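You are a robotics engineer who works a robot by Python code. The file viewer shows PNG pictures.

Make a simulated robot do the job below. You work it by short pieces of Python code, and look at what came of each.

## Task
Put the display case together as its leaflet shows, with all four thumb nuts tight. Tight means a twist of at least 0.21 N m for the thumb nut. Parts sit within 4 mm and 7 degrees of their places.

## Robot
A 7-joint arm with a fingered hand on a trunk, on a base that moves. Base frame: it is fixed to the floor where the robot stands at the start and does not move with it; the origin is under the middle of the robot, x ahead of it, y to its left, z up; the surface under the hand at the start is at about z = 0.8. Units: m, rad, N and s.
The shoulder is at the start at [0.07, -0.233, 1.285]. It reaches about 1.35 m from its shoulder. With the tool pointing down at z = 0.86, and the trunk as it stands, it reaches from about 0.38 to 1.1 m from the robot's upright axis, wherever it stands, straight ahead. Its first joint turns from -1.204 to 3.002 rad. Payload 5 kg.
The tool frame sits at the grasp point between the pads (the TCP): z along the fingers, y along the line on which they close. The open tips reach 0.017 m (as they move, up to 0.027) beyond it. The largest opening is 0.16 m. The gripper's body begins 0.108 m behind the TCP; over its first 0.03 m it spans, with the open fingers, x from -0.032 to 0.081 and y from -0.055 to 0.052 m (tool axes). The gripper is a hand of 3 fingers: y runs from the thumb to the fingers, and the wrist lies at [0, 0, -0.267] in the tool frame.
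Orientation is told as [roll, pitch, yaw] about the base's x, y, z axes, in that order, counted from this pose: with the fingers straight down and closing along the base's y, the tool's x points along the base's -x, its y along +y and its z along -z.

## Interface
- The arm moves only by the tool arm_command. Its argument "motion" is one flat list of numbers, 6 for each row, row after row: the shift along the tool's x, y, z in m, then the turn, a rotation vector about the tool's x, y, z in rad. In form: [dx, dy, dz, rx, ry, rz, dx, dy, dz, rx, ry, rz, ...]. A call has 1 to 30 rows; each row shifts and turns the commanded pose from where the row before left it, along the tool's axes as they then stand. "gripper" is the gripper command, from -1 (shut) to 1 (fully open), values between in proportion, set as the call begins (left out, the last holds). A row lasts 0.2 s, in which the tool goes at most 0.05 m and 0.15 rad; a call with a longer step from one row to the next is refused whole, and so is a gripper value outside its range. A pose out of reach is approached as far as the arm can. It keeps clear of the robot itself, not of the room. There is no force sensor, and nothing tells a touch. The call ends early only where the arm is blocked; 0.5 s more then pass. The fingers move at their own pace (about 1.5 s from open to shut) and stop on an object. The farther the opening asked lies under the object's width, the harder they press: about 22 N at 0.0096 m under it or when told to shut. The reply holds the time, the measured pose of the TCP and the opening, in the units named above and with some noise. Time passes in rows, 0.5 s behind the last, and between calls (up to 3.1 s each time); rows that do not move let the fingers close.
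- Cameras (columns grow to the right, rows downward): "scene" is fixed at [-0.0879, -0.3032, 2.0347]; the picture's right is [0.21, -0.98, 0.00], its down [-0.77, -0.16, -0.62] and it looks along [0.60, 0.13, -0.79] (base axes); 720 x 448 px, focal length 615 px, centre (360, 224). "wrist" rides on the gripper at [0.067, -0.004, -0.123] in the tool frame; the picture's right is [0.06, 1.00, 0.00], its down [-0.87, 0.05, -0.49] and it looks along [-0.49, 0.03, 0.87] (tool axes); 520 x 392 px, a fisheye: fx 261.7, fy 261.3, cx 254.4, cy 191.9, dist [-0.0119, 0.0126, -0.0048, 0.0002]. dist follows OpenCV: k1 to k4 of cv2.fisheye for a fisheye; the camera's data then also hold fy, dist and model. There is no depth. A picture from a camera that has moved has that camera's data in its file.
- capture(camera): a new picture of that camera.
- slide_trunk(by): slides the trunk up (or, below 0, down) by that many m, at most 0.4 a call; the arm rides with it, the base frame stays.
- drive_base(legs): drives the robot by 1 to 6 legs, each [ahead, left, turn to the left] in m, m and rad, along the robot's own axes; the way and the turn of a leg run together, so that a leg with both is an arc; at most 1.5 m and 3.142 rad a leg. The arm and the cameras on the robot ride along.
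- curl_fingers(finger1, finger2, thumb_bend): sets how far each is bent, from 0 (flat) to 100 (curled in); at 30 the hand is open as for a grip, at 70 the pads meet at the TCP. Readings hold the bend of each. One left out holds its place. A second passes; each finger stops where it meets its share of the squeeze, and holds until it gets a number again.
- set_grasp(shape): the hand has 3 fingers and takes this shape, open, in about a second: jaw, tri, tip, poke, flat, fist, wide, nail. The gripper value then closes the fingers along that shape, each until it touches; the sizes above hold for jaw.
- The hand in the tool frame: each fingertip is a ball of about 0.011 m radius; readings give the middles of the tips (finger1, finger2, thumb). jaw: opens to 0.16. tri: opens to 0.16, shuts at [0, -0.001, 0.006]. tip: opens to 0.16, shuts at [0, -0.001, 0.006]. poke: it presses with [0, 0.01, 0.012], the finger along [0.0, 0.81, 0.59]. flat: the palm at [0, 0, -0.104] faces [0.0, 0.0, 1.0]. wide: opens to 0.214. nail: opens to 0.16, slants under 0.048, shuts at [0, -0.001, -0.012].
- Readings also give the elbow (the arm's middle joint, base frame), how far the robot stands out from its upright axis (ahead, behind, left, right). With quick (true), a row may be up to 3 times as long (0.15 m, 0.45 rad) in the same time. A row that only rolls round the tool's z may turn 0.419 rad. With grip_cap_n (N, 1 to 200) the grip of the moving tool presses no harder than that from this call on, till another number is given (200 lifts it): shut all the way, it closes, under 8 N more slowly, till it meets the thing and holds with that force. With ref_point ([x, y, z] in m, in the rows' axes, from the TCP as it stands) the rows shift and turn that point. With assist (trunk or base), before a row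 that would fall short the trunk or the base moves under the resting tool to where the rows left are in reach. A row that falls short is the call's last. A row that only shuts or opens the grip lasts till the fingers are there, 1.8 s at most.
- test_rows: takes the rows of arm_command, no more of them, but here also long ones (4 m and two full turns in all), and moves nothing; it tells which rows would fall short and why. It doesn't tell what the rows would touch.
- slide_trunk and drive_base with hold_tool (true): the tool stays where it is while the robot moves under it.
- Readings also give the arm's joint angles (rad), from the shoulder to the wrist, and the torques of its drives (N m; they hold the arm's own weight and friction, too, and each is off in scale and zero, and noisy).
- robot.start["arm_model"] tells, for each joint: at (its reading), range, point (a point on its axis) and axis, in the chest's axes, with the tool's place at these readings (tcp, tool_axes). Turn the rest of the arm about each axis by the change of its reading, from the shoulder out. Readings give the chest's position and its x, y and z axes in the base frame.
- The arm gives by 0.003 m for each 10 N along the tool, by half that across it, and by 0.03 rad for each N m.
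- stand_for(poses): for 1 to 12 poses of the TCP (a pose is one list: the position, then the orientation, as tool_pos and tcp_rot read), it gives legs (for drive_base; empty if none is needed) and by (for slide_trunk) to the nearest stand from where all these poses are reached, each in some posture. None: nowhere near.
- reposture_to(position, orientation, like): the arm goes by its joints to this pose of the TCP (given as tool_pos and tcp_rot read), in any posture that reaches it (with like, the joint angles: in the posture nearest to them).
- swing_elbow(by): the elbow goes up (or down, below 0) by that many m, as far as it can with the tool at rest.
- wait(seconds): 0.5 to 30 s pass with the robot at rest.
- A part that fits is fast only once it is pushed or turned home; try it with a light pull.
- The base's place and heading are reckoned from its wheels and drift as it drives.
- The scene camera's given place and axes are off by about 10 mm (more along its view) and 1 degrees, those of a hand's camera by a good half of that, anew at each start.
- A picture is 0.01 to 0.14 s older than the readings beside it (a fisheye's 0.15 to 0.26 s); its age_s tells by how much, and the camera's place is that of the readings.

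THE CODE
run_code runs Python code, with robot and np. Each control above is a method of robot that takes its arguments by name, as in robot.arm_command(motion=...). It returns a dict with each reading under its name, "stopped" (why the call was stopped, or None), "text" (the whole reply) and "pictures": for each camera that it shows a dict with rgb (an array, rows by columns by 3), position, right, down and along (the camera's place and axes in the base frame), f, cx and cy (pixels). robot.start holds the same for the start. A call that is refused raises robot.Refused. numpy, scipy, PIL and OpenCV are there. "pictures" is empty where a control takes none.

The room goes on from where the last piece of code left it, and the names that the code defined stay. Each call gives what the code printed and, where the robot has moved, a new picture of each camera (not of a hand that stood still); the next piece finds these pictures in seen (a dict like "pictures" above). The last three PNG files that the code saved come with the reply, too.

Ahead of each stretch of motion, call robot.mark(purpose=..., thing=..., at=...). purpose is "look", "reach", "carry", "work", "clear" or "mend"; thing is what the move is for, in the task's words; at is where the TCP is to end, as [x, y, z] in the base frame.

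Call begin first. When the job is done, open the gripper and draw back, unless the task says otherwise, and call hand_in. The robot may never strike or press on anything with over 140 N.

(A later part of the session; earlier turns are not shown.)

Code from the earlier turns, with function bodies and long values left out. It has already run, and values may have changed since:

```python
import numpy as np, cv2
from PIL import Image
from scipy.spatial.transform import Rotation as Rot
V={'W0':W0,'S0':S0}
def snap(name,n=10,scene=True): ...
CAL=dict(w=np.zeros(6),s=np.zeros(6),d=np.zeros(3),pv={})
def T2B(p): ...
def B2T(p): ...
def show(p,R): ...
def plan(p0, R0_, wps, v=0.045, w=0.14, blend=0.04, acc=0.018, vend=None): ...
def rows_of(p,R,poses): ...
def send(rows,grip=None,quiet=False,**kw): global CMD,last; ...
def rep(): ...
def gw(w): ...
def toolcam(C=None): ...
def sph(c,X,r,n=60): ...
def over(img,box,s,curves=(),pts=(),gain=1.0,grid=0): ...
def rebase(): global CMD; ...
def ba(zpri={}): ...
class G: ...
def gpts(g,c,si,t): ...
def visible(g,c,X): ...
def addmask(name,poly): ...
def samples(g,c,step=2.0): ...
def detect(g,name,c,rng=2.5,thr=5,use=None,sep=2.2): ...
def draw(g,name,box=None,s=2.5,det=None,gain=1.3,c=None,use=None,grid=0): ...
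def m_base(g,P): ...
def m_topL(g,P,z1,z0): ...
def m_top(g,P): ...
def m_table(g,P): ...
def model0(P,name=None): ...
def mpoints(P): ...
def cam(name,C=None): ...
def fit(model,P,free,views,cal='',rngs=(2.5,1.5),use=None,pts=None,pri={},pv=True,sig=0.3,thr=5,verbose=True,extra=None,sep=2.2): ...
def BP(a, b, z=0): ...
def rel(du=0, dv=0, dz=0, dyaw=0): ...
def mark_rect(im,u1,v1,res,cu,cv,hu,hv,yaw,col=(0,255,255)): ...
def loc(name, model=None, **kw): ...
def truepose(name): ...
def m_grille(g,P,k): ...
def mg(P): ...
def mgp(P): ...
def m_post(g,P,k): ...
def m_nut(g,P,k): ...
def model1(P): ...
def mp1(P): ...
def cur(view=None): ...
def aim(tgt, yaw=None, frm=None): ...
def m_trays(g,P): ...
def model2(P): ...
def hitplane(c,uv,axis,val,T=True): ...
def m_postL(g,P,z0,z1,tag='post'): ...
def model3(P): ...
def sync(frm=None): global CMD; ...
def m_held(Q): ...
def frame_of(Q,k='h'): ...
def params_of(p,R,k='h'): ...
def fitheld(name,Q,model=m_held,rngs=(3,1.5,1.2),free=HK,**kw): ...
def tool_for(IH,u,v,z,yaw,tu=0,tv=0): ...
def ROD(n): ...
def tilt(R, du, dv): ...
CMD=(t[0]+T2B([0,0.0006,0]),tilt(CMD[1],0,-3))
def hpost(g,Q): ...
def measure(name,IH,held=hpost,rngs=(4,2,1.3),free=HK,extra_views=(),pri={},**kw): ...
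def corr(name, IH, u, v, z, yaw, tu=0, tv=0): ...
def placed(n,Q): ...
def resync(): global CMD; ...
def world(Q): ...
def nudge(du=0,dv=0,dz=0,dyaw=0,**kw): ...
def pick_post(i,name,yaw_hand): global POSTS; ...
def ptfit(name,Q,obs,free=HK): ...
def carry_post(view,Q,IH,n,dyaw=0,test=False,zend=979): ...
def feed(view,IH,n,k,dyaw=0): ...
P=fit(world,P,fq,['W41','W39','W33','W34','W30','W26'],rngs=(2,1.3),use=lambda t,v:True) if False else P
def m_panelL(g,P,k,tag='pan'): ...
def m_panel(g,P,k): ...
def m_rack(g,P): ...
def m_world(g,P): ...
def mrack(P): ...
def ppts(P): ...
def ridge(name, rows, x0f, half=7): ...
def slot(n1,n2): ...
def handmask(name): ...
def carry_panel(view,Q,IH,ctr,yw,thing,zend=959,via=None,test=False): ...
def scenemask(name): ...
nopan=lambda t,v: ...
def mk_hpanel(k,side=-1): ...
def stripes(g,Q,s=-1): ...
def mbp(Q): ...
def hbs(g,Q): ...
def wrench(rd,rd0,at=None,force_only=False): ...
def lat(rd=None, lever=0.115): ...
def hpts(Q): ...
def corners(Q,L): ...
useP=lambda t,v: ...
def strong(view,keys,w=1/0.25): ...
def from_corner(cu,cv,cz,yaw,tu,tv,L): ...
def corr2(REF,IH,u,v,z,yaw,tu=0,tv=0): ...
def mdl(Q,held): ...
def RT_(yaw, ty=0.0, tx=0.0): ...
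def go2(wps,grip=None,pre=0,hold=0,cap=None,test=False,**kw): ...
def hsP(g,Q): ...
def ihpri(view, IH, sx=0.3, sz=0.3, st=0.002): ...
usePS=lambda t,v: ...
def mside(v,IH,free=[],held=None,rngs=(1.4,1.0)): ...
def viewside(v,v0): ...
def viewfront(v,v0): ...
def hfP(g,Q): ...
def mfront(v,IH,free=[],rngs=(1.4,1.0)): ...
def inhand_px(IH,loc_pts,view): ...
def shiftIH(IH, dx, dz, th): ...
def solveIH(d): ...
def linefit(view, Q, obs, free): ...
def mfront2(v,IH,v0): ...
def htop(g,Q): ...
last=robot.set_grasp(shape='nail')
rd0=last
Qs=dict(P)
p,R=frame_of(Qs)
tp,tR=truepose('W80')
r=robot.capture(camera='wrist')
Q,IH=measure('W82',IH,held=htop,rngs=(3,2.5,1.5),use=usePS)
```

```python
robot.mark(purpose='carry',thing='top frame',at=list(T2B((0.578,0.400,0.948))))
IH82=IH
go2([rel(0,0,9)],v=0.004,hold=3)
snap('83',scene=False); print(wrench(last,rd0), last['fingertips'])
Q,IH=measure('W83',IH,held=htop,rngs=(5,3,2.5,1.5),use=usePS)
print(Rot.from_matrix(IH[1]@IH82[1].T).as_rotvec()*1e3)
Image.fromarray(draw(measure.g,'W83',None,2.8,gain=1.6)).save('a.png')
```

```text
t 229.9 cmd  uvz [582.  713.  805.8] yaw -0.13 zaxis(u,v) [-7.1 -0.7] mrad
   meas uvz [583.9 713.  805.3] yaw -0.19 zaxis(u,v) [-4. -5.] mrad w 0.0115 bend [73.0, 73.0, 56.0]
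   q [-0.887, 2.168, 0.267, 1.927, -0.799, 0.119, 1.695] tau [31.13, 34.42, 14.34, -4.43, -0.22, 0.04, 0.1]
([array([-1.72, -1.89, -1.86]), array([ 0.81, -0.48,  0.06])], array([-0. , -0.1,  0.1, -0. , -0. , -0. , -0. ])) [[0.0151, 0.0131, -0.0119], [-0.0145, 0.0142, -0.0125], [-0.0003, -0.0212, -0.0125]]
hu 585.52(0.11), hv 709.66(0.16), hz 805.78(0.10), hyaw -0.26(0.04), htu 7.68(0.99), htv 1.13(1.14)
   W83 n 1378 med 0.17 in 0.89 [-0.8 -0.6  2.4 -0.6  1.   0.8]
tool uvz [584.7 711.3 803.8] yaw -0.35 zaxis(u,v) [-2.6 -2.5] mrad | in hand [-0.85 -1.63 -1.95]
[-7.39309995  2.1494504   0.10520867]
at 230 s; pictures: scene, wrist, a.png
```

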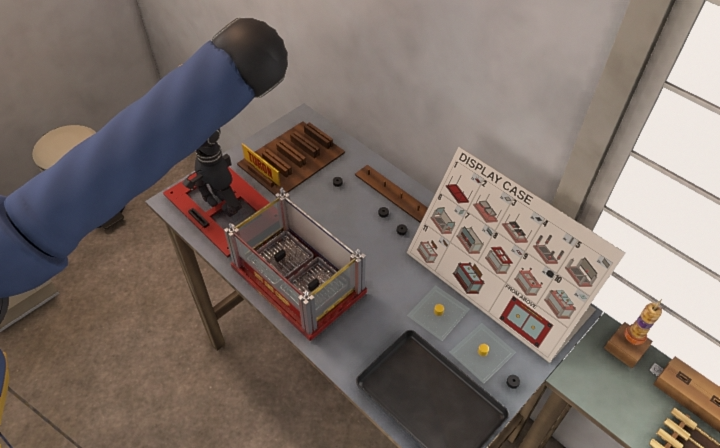

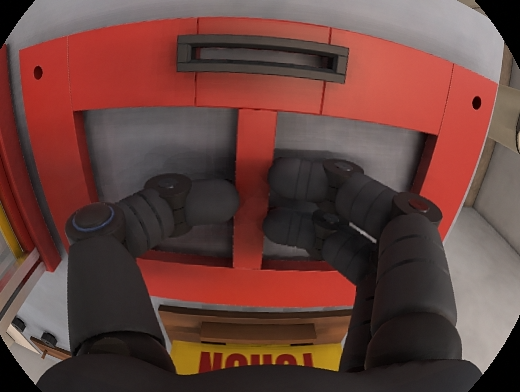

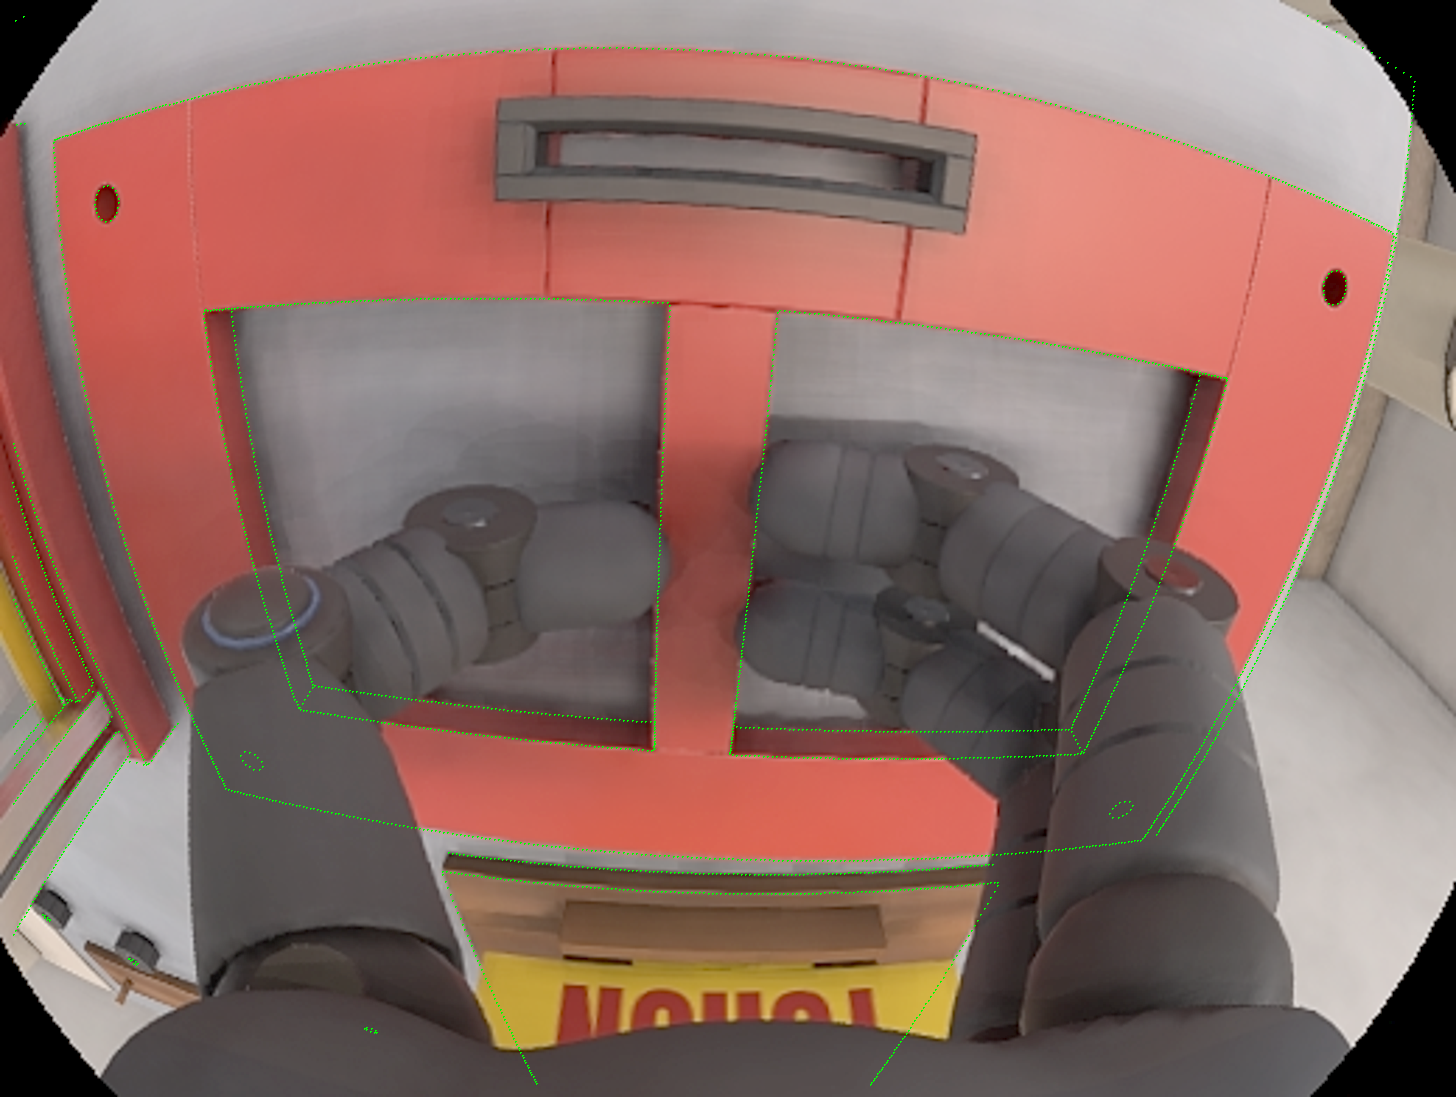

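```python
IH83=IH
send([np.zeros(6)]*12)
snap('84',scene=False); print(last['fingertips'])
Q,IH=measure('W84',IH,held=htop,rngs=(3,2.5,1.5),use=usePS)
print(Rot.from_matrix(IH[1]@IH83[1].T).as_rotvec()*1e3)
d=V['W84']['rgb'].astype(int)-V['W83']['rgb'].astype(int)
Image.fromarray(np.clip(128+d*5,0,255).astype(np.uint8)).resize((1300,980)).save('a.png')
```

```text
t 232.4 cmd  uvz [582.  713.  805.8] yaw -0.13 zaxis(u,v) [-7.1 -0.7] mrad
   meas uvz [584.  713.  805.2] yaw -0.19 zaxis(u,v) [-4. -5.] mrad w 0.0115 bend [73.0, 73.0, 56.0]
   q [-0.887, 2.168, 0.267, 1.927, -0.799, 0.119, 1.695] tau [31.37, 33.88, 13.95, -3.95, -0.08, -0.02, 0.11]
[[0.0151, 0.0131, -0.0119], [-0.0145, 0.0142, -0.0125], [-0.0003, -0.0212, -0.0125]]
hu 585.23(0.12), hv 709.65(0.17), hz 806.52(0.10), hyaw -0.23(0.05), htu 4.99(1.02), htv 0.86(1.15)
   W84 n 1374 med 0.20 in 0.85 [-0.3 -0.4  1.5 -0.6 -2.  -1.4]
tool uvz [584.4 711.3 804.6] yaw -0.33 zaxis(u,v) [-2.4 -6.4] mrad | in hand [-0.82 -1.61 -1.94]
[-1.18748603 -0.05858215 -0.1007629 ]
at 232 s; pictures: scene, wrist, a.png
```

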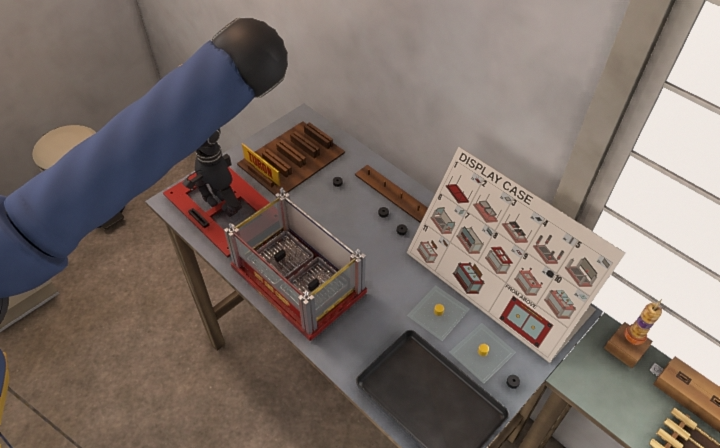

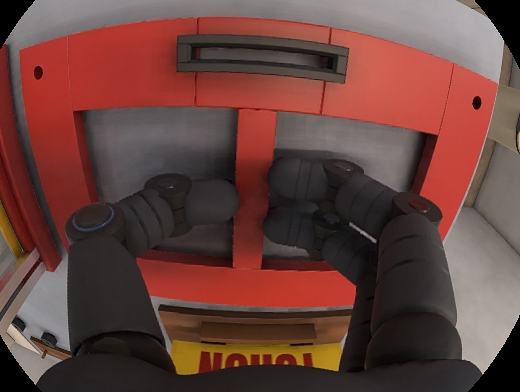

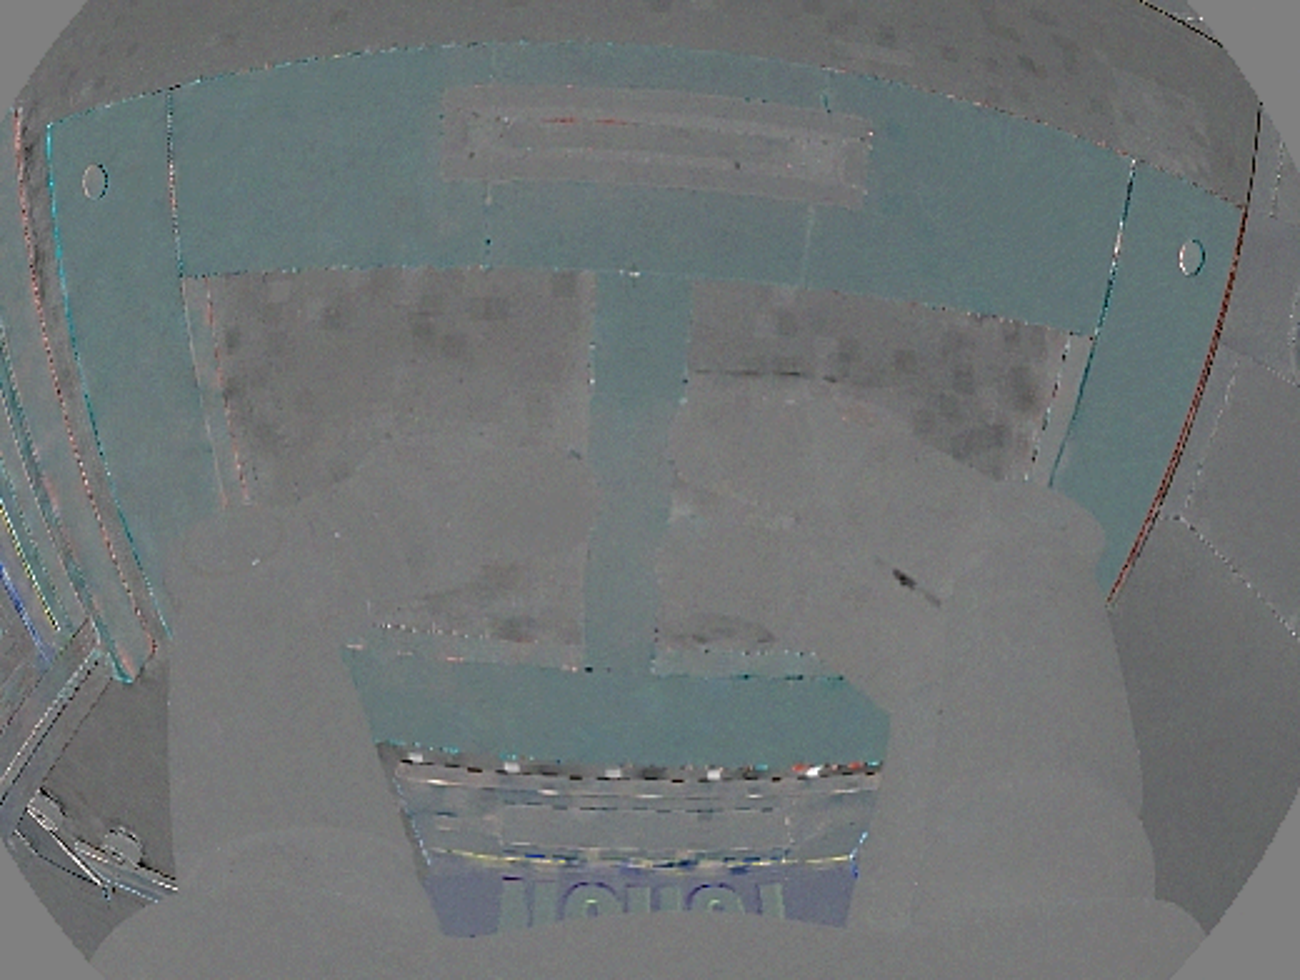

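```python
REF=(CMD,truepose('W84'))
wps=[corr2(REF,IH,585,716,905,-0.2),corr2(REF,IH,584,722,998,35),corr2(REF,IH,580,560,1002,110),corr2(REF,IH,577.1,399.0,1000,180.9),corr2(REF,IH,577.1,399.0,983,180.9)]
kw=dict(v=[0.022,0.022,0.025,0.025,0.008],w=0.11,acc=0.006,blend=[0.03,0.03,0.05,0.008])
ww=[(T2B(a[0]),a[1]) for a in wps]; pl=plan(*CMD,ww,**kw); rows=rows_of(*CMD,pl); print(len(rows))
for i in range(0,len(pl),3): print(show(*pl[i]))
# test in long rows
tr=rows_of(*CMD,pl[1::2]+[pl[-1]]); print(robot.test_rows(motion=[float(x) for x in np.ravel(tr)])['text'])
```

```text
41
uvz [581.9 713.4 812.6] yaw -0.12 zaxis(u,v) [-7.1 -1. ] mrad
uvz [581.8 716.8 864.9] yaw -0.11 zaxis(u,v) [-6.6 -3.7] mrad
uvz [581.5 719.9 915.1] yaw 3.98 zaxis(u,v) [-5.9 -6.1] mrad
uvz [580.7 722.2 956. ] yaw 19.46 zaxis(u,v) [-4.  -7.4] mrad
uvz [579.8 713.3 992.9] yaw 37.98 zaxis(u,v) [-1.5 -8.3] mrad
uvz [578.9 677.7 998.4] yaw 56.51 zaxis(u,v) [ 1.3 -8.4] mrad
uvz [578.  637.2 999.4] yaw 75.03 zaxis(u,v) [ 3.9 -7.5] mrad
uvz [ 577.1  596.7 1000.4] yaw 93.55 zaxis(u,v) [ 6.  -5.9] mrad
uvz [ 576.5  555.9 1000.8] yaw 112.07 zaxis(u,v) [ 7.6 -3.7] mrad
uvz [ 576.1  513.8 1000.7] yaw 130.59 zaxis(u,v) [ 8.4 -1.1] mrad
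uvz [ 575.9  471.7 1000.2] yaw 149.11 zaxis(u,v) [8.3 1.6] mrad
uvz [575.7 431.8 999.7] yaw 166.67 zaxis(u,v) [7.4 4.1] mrad
uvz [575.5 406.4 999.3] yaw 177.84 zaxis(u,v) [6.5 5.4] mrad
uvz [575.5 399.2 988. ] yaw -179.00 zaxis(u,v) [6.2 5.8] mrad
every row is in reach
fingertips at the last pose, as now bent (base frame): [[0.706, -0.005, 0.994], [0.681, 0.012, 0.993], [0.712, 0.033, 0.995]]
at 232 s; pictures: scene, wrist
```

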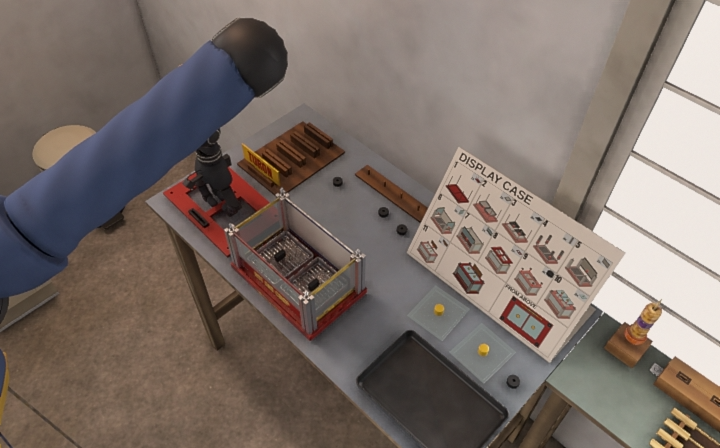

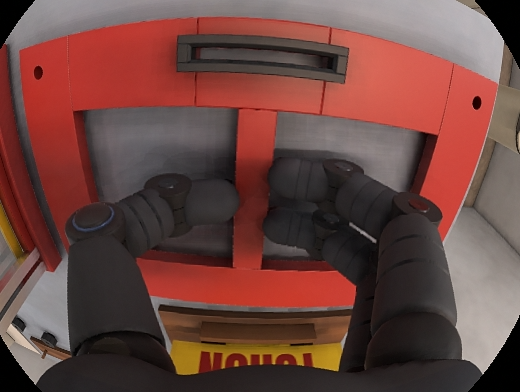

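```python
go2(wps[:2],v=0.022,w=0.11,acc=0.006,blend=0.03)
print(last['fingertips'])
ok=last['gripper_width']>0.009
if ok:
    go2(wps[2:],v=[0.025,0.025,0.008],w=0.125,acc=0.007,blend=[0.05,0.008],hold=2)
    print(last['fingertips'])
snap('85'); scenemask('S85')
IH84=IH
Q,IH=measure('W85',IH,held=htop,rngs=(4,2.5,1.5),use=usePS)
print(Rot.from_matrix(IH[1]@IH84[1].T).as_rotvec()*1e3)
Image.fromarray(draw(measure.g,'W85',None,2.8,gain=1.4,det=fit.D['W85'])).save('a.png')
Image.fromarray(draw(measure.g,'S85',(205,165,385,345),6,gain=1.4)).save('b.png')
```

```text
t 236.1 cmd  uvz [580.  724.6 997.3] yaw 35.10 zaxis(u,v) [-1.9 -8.2] mrad
   meas uvz [580.4 723.5 997.6] yaw 34.70 zaxis(u,v) [  3.5 -12.1] mrad w 0.0 bend [77.0, 77.0, 85.0]
   q [-0.513, 2.257, 0.18, 1.998, -0.946, 0.351, 1.115] tau [26.6, 43.44, 13.74, -8.34, -0.26, 0.09, 0.12]
[[0.0149, 0.0047, -0.0129], [-0.015, 0.0037, -0.0128], [-0.0003, -0.0075, -0.0158]]
hu 583.03(0.28), hv 722.67(0.29), hz 998.16(0.25), hyaw 34.39(0.07), htu -3.69(1.93), htv 13.31(1.74)
   W85 n 485 med 0.43 in 0.55 [-0.8 -0.4  1.3 -0.9 -1.1 -0.2]
tool uvz [580.9 724.1 996.2] yaw 34.66 zaxis(u,v) [  5.8 -13.9] mrad | in hand [-0.91 -2.44 -1.91]
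[-7.86360361 11.45625419  6.34484138]
at 236 s; pictures: scene, wrist, a.png, b.png
```

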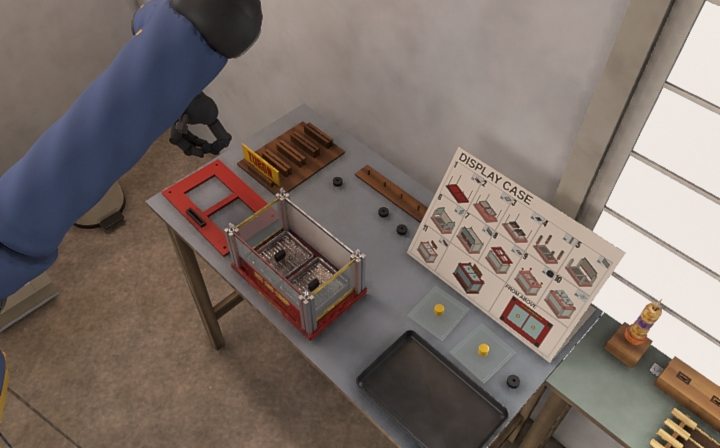

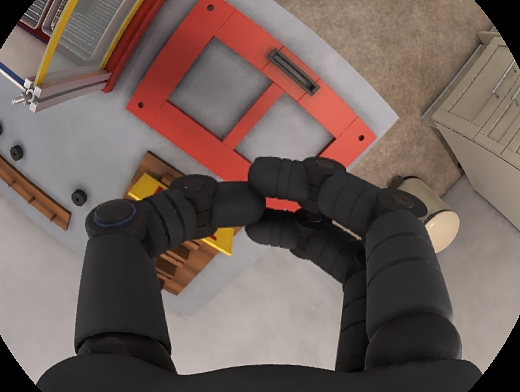

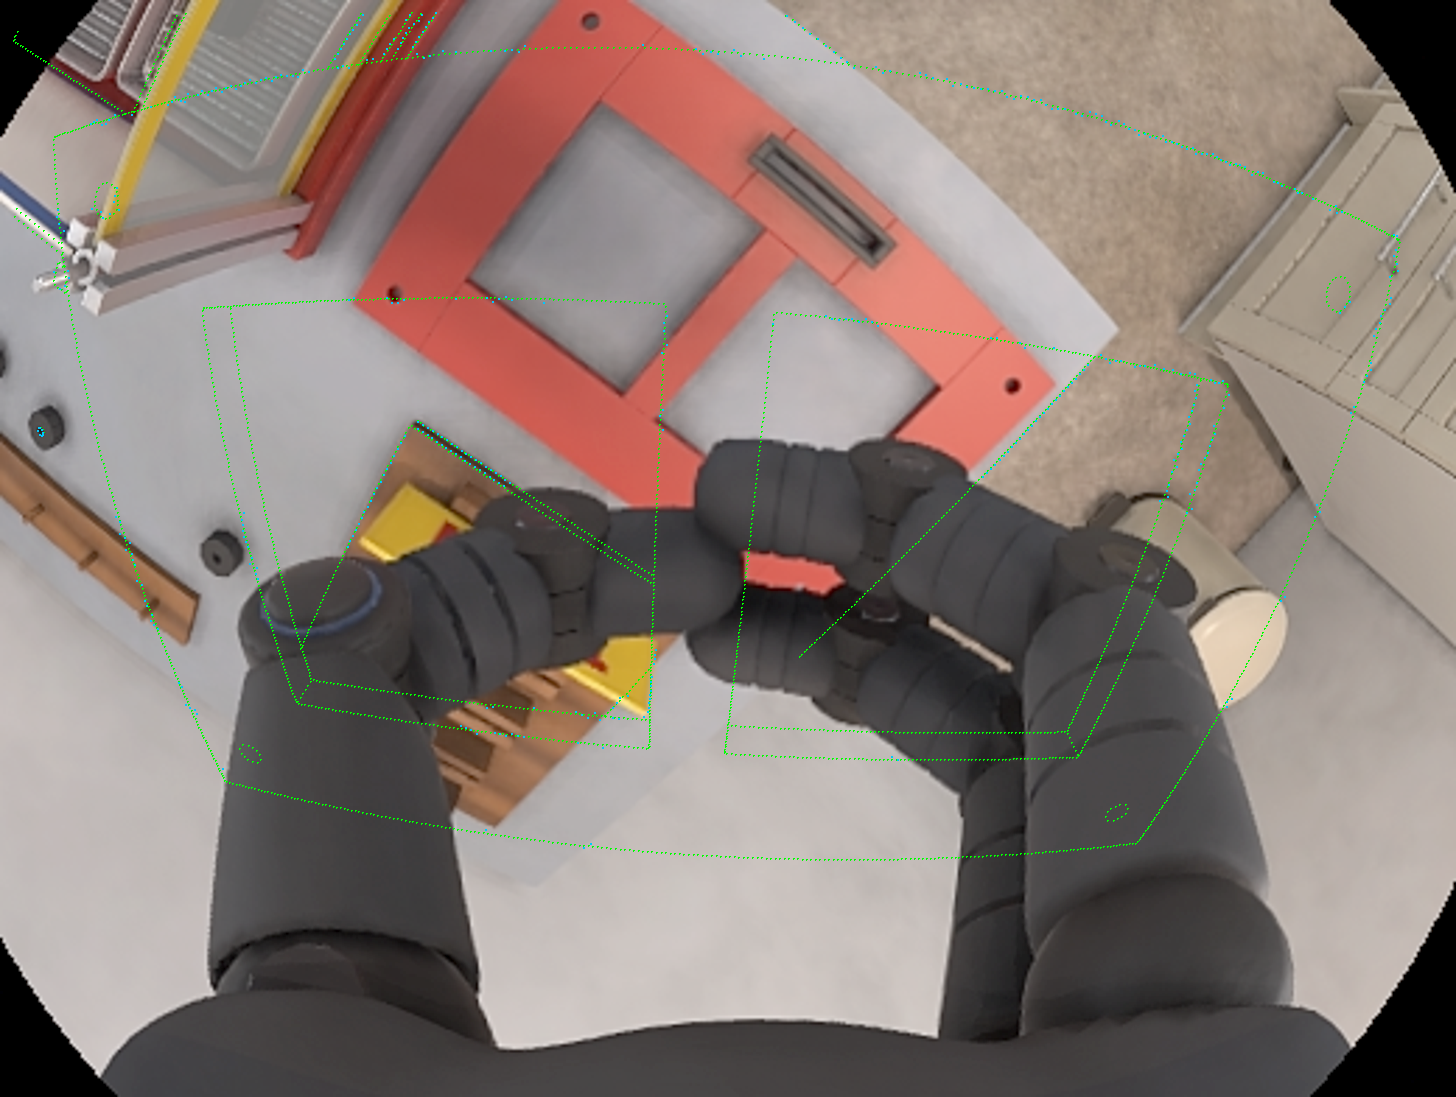

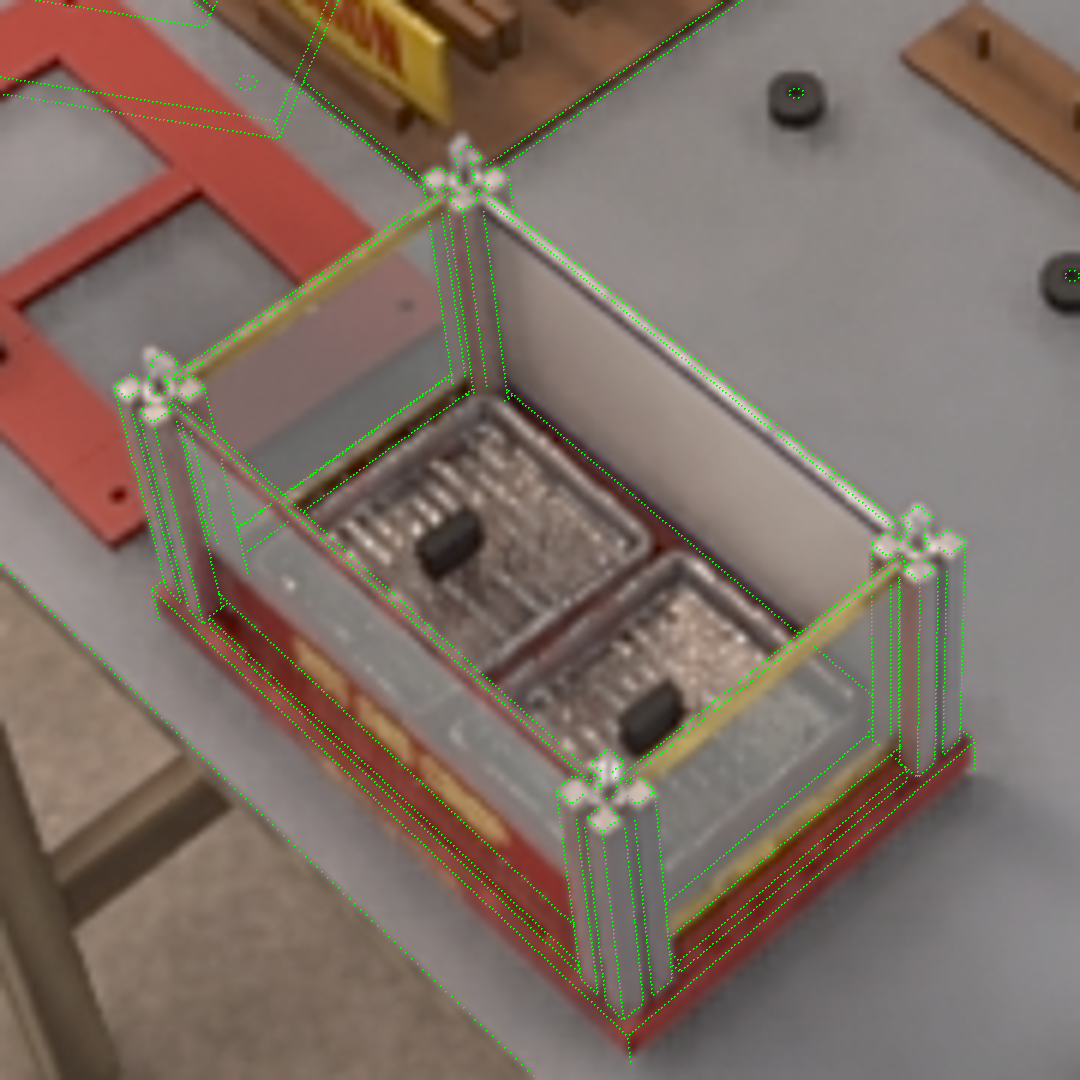

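```python
TOP=True
CAL['pv'].pop('W85',None)
Q=fit(world,P,['tu','tv','tyaw'],['W85','S85'],rngs=(8,5,3,1.5),use=usePS)
P.update({k:Q[k] for k in('tu','tv','tyaw')})
Image.fromarray(draw(world(P),'W85',None,2.5,gain=1.4)).save('a.png')
Image.fromarray(np.vstack([over(V['W73']['rgb'],(155,260,355,380),6,gain=1.8,grid=10),over(V['W77']['rgb'],(155,270,355,380),6,gain=1.8,grid=10)])).save('b.png')
Image.fromarray(np.hstack([over(V['W66']['rgb'],(165,45,255,215),7,gain=1.9,grid=10),over(V['W60']['rgb'],(95,35,205,205),7,gain=1.9,grid=10)])).save('c.png')
```

```text
tu 583.57(0.11), tv 719.22(0.11), tyaw -1.16(0.05)
   W85 n 1128 med 0.12 in 0.88 [-2.1 -0.5  0.6 -0.3  1.1 -0.4]
   S85 n 573 med 0.14 in 0.86
at 236 s; pictures: a.png, b.png, c.png
```

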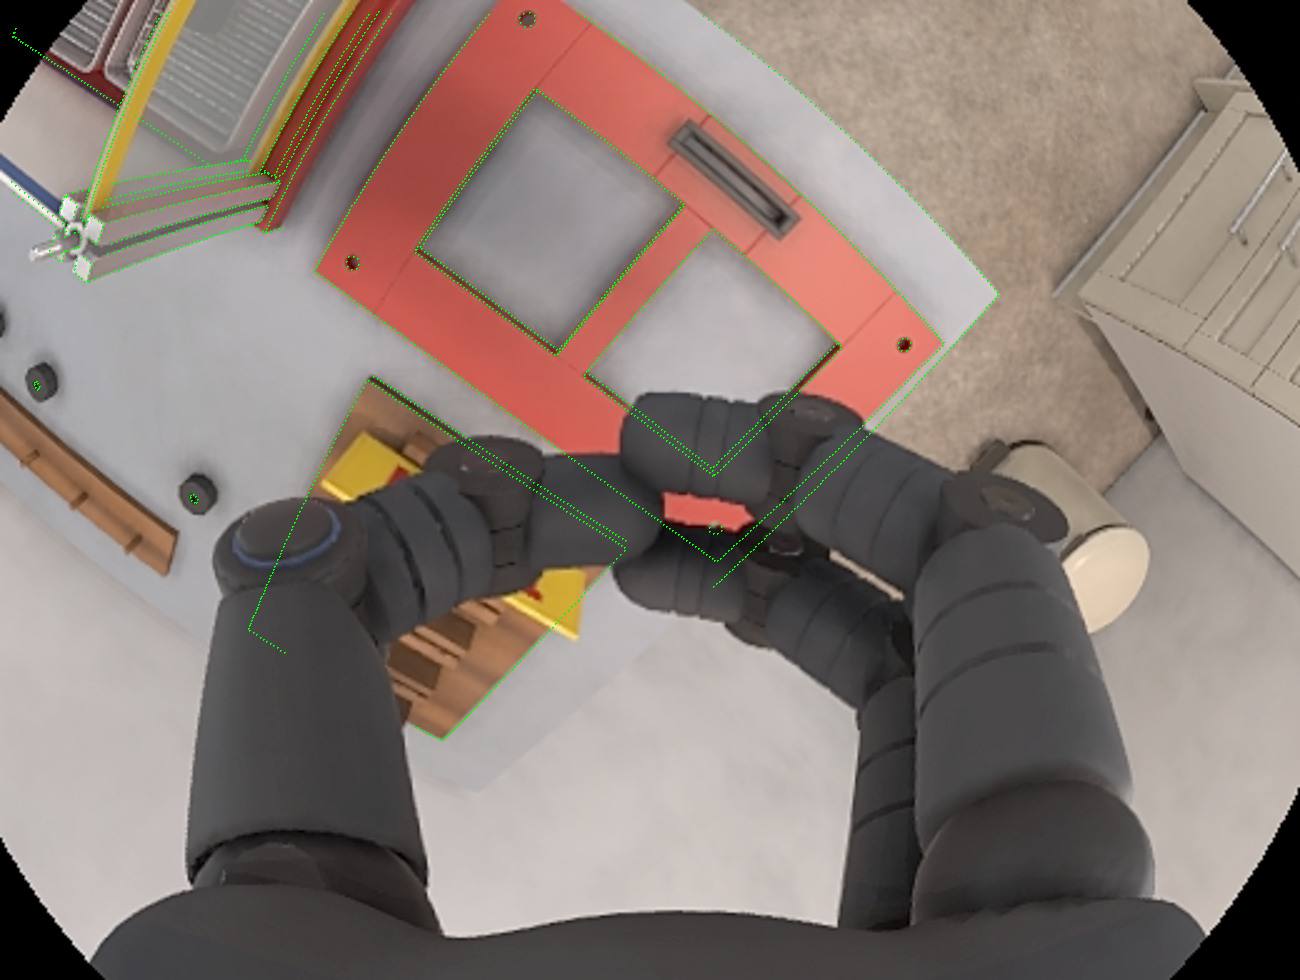

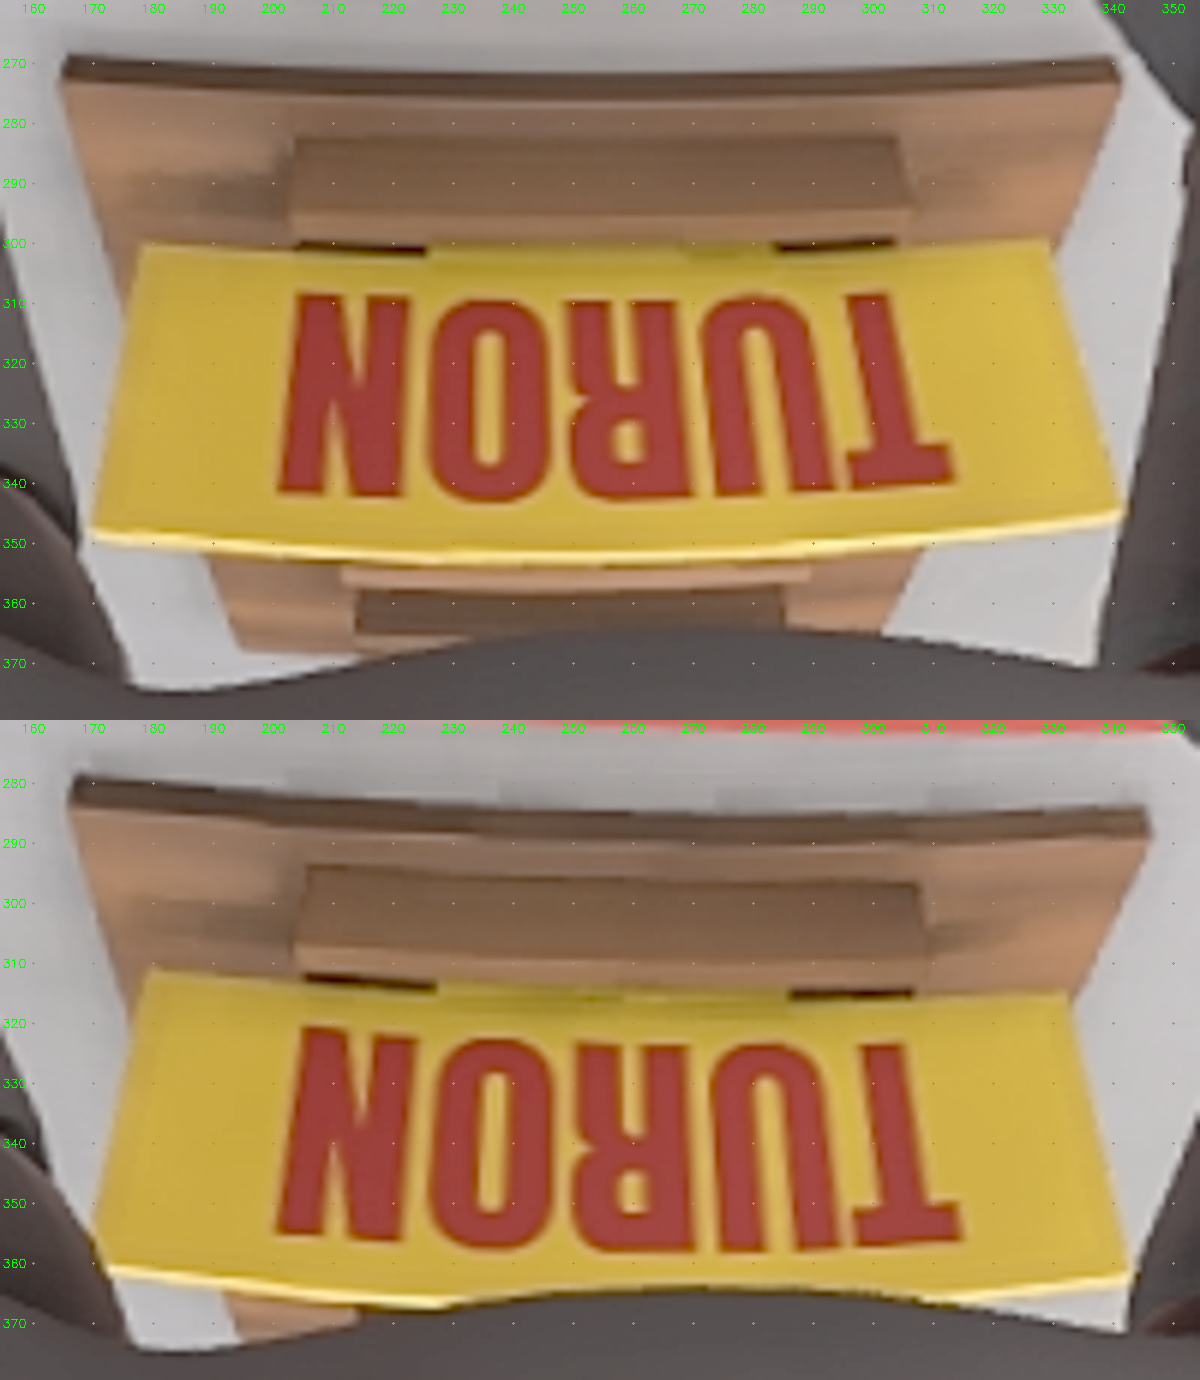

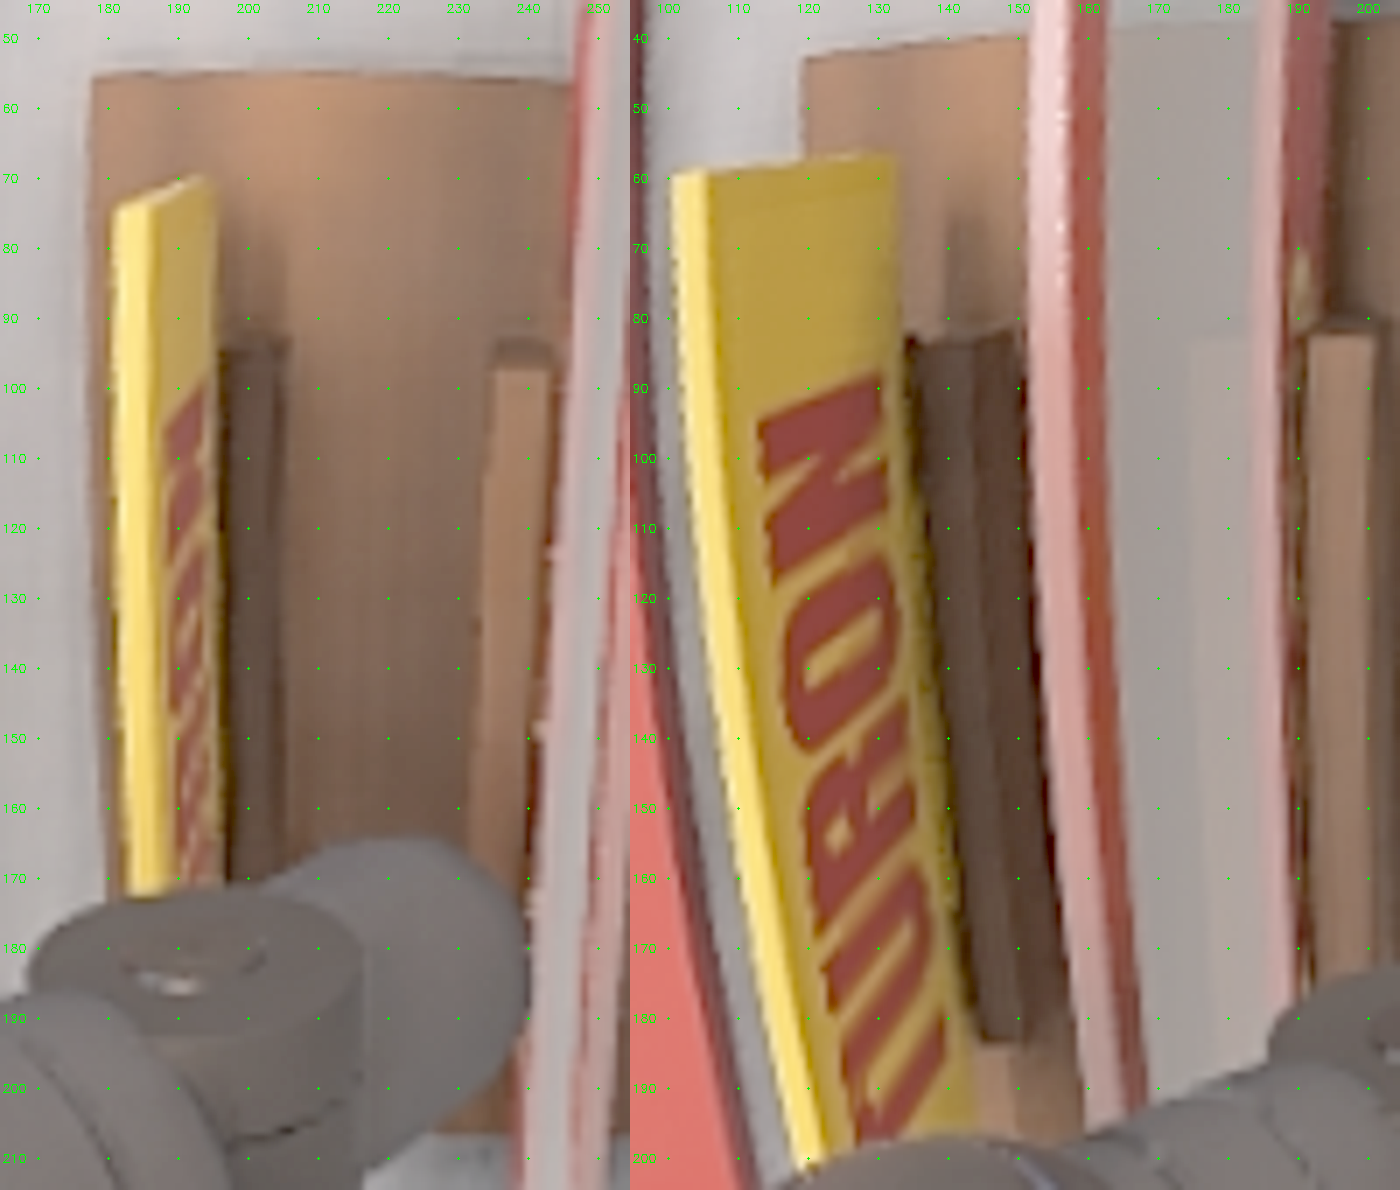

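```python
P.update(ka0=-114.5,ka1=-106.5,kb=50.,kz=825.,gu=727.1,gv=722.,gyaw=1.0,gL=75.,gz0=825.5,gz1=880.5,gt=2.0,gtv=0.,gtu=0.,ks=-103.8)
def m_sign(g,P,tag='sign'):
    g.fr(P['gu'],P['gv'],P['gz0'],P['gyaw'],P['gtu'],P['gtv']); g.cub(-P['gt'],P['gt'],-P['gL'],P['gL'],0,P['gz1']-P['gz0'],tag)
def m_blocks(g,P):
    g.fr(P['rku'],P['rkv'],0,P['rkyaw']); g.cub(P['ka0'],P['ka1'],-P['kb'],P['kb'],P['rkz'],P['kz'],'blk')
    g.cub(2*P['ks']-P['ka1'],2*P['ks']-P['ka0'],-P['kb'],P['kb'],P['rkz'],P['kz'],'blk')
def wsign(Q,v):
    g=G(); m_base(g,Q); m_trays(g,Q); m_table(g,Q); m_rack(g,Q); m_sign(g,Q); m_blocks(g,Q)
    if v in('W66','W67'): q=dict(Q); q.update(fpu=779.2,fpv=723.2,fpz=807.2,fpyaw=0.84); m_panel(g,q,'fp')
    return g.done()
wsign.perview=True
vs=['W66','W67','W73','W74','W77','W85','S85']
for v in vs[:-1]: print(v,B2T(cam(v)['position'])*1e3)
u_=lambda t,v:t in('sign','blk')
Q=fit(wsign,P,['ka0','ka1','kb','kz','ks','gu','gv','gyaw','gL','gz0','gz1','gt','gtv'],vs,rngs=(3,2,1.3),use=u_,pv=False)
ims=[draw(wsign(Q,'W73'),'W73',(155,260,355,380),6,gain=1.8,det=fit.D['W73']),draw(wsign(Q,'W77'),'W77',(155,270,355,380),6,gain=1.8,det=fit.D['W77'])]
Image.fromarray(np.vstack(ims)).save('b.png')
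Image.fromarray(np.hstack([draw(wsign(Q,'W66'),'W66',(165,45,255,215),6,gain=1.9),draw(wsign(Q,'S85'),'S85',(225,125,295,210),12,gain=1.6)])).save('c.png')
```

```text
W66 [ 761.59093621  812.99199399 1082.86470123]
W67 [ 762.90308634  811.11980483 1053.25913747]
W73 [515.45044436 702.42181322 979.32810827]
W74 [510.87479146 700.4524702  948.4285375 ]
W77 [509.81980411 704.35019824 966.31934704]
W85 [ 523.7595956   678.79196436 1127.13667452]
ka0 -115.75(0.50), ka1 -106.50(15.00), kb 50.58(0.30), kz 824.56(0.37), ks -103.80(15.00), gu 726.95(0.84), gv 722.50(14.85), gyaw 0.95(0.10), gL 75.70(14.84), gz0 825.50(15.00), gz1 879.52(0.20), gt 1.92(0.07), gtv -0.93(14.81)
   W66 n 82 med 0.15 in 1.00 
   W67 n 47 med 0.12 in 0.98 
   W73 n 50 med 0.12 in 1.00 
   W74 n 54 med 0.14 in 1.00 
   W77 n 51 med 0.18 in 0.98 
   W85 n 39 med 0.06 in 1.00 
   S85 n 12 med 0.06 in 1.00
at 236 s; pictures: b.png, c.png
```

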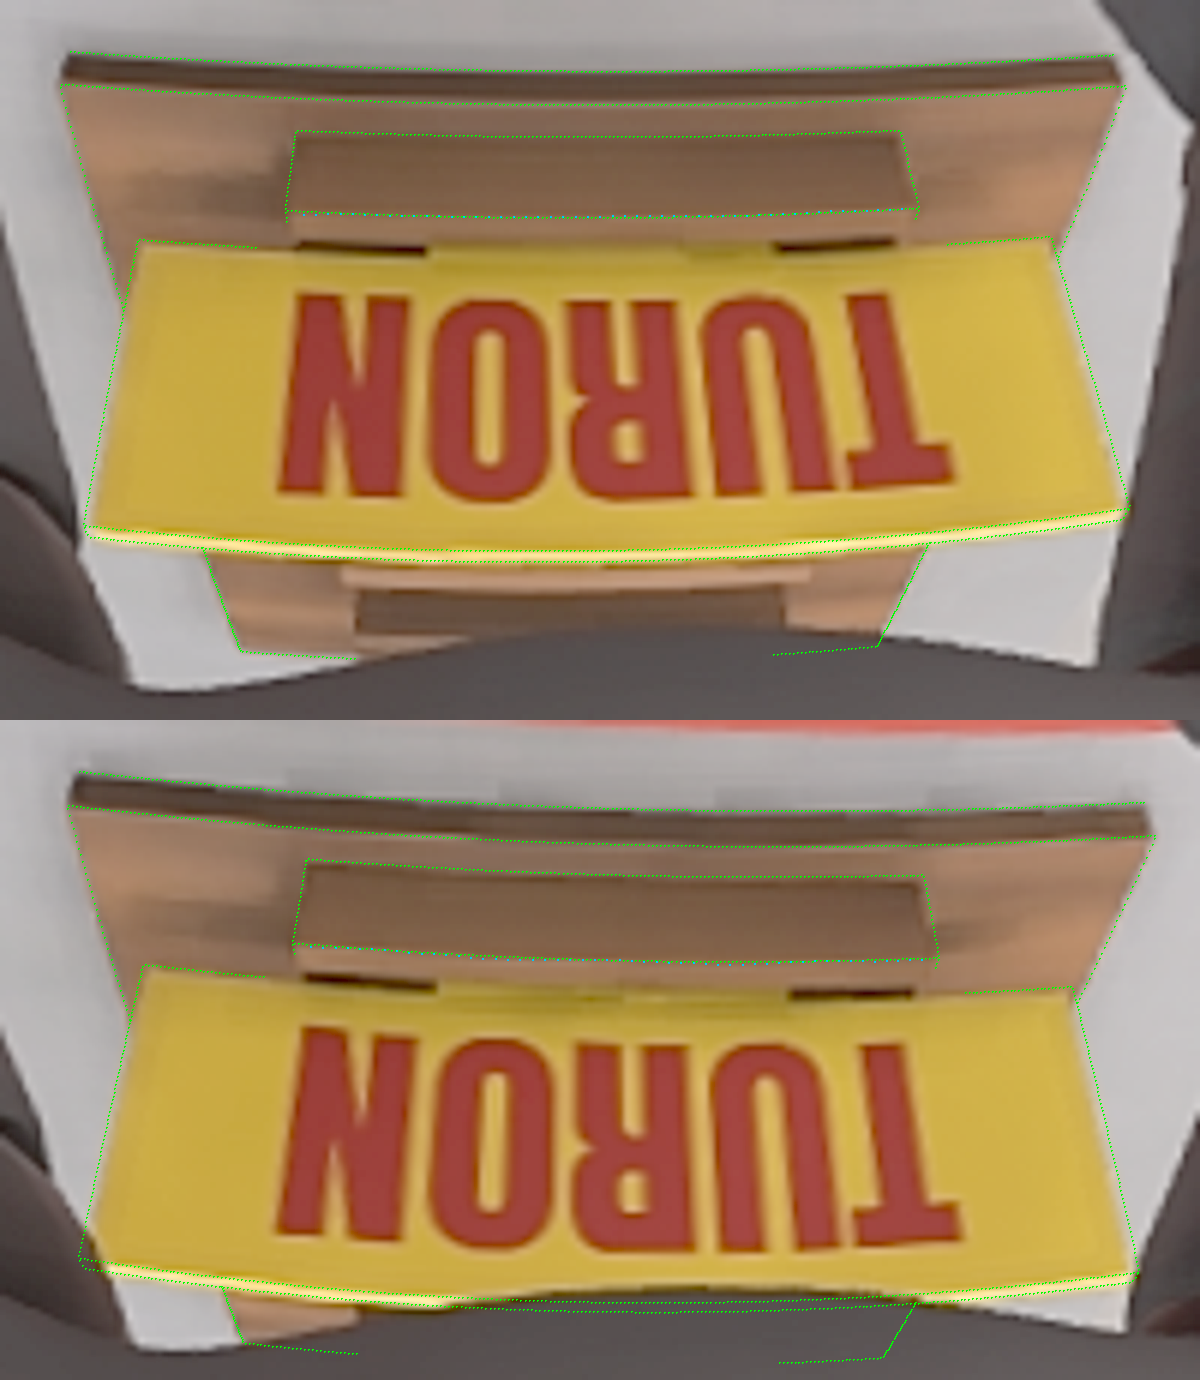

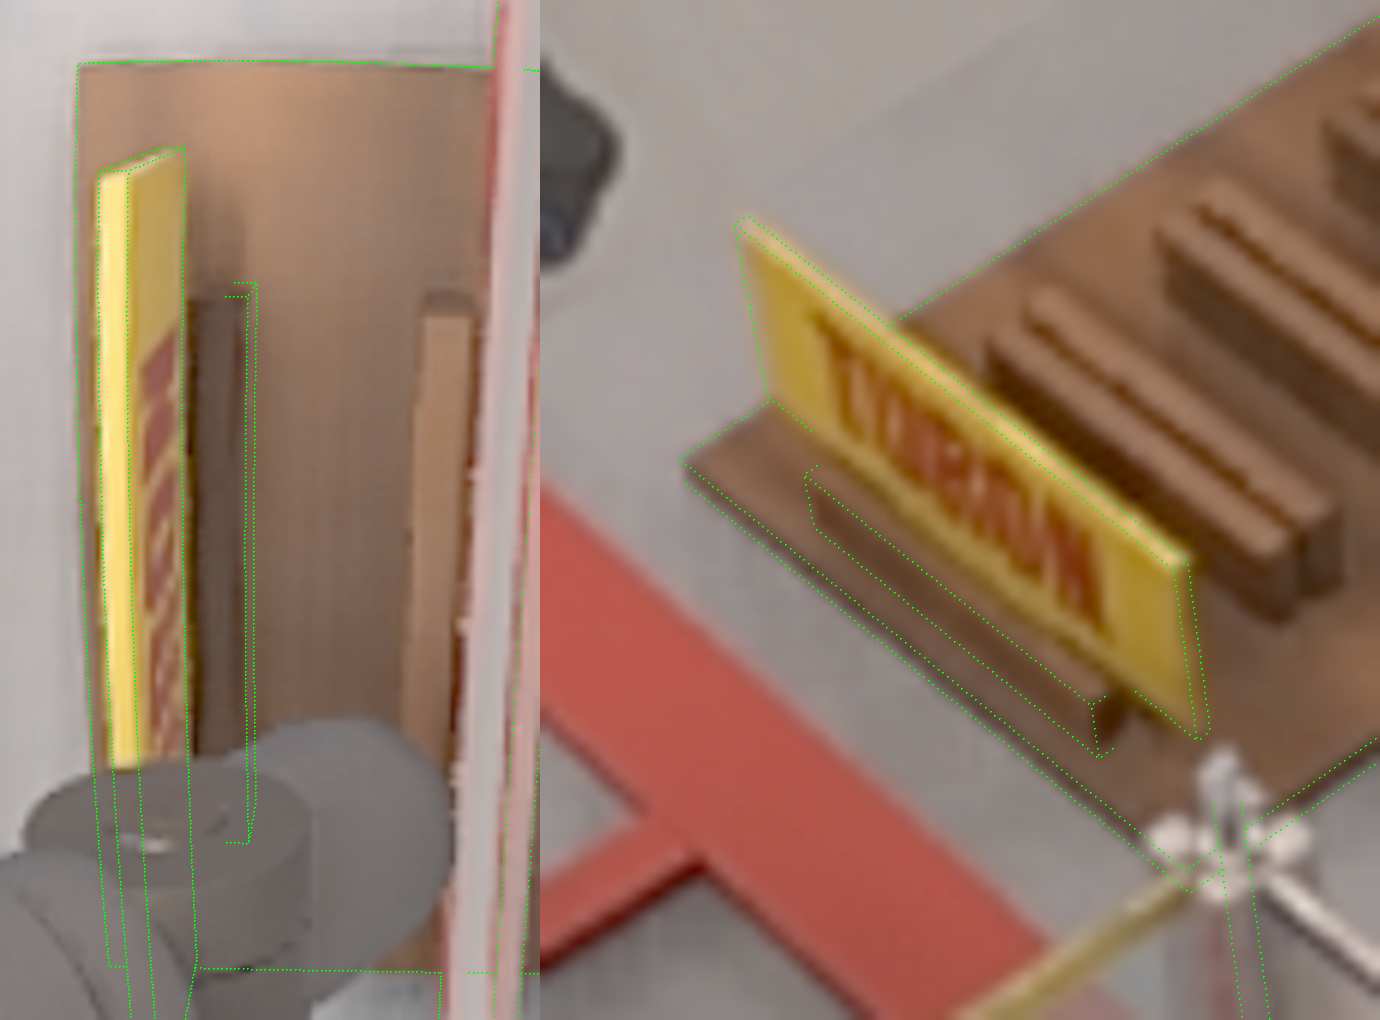

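```python
P.update({k:Q[k] for k in('ka0','kb','kz','gu','gv','gyaw','gL','gz1','gt')}); P['gL']=75.
robot.mark(purpose='mend',thing='top frame',at=list(T2B((0.5826,0.7196,0.797))))
Rp=RT_(-1.0,0.0)@Rot.from_rotvec([0,0.003,0]).as_matrix()
print(show(T2B((0,0,0)),Rp))
go2([((0.5806,0.7215,0.87),Rp),((0.5806,0.7215,0.815),Rp)],grip=gw(0.030),v=[0.035,0.016],blend=0.02,hold=2)
print(last['fingertips'])
snap('86',scene=False)
Q=fit(world,P,['tu','tv','tyaw'],['W86'],rngs=(3,1.5),use=usePS)
print(show(*truepose('W86')))
Image.fromarray(draw(world(Q),'W86',(130,80,400,300),5,gain=1.8)).save('a.png')
```

```text
uvz [0. 0. 0.] yaw -1.00 zaxis(u,v) [-3.   0.1] mrad
t 238.9 cmd  uvz [580.6 721.5 815. ] yaw -1.00 zaxis(u,v) [-3.   0.1] mrad
   meas uvz [582.9 721.6 814.8] yaw -0.99 zaxis(u,v) [ 1. -0.] mrad w 0.0293 bend [68.0, 68.0, 53.0]
   q [-0.88, 2.18, 0.278, 1.93, -0.806, 0.124, 1.721] tau [30.2, 31.87, 13.64, -3.72, 0.02, 0.0, 0.07]
[[0.0156, 0.0258, -0.0119], [-0.0152, 0.0263, -0.0118], [-0.0001, -0.0271, -0.0133]]
tu 583.41(0.11), tv 719.53(0.14), tyaw -1.19(0.04)
   W86 n 1430 med 0.18 in 0.86 [-1.  -0.   2.1 -0.3 -1.9  0.3]
uvz [583.5 719.6 813.5] yaw -1.06 zaxis(u,v) [ 0.4 -3.8] mrad
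at 239 s; pictures: scene, wrist, a.png
```

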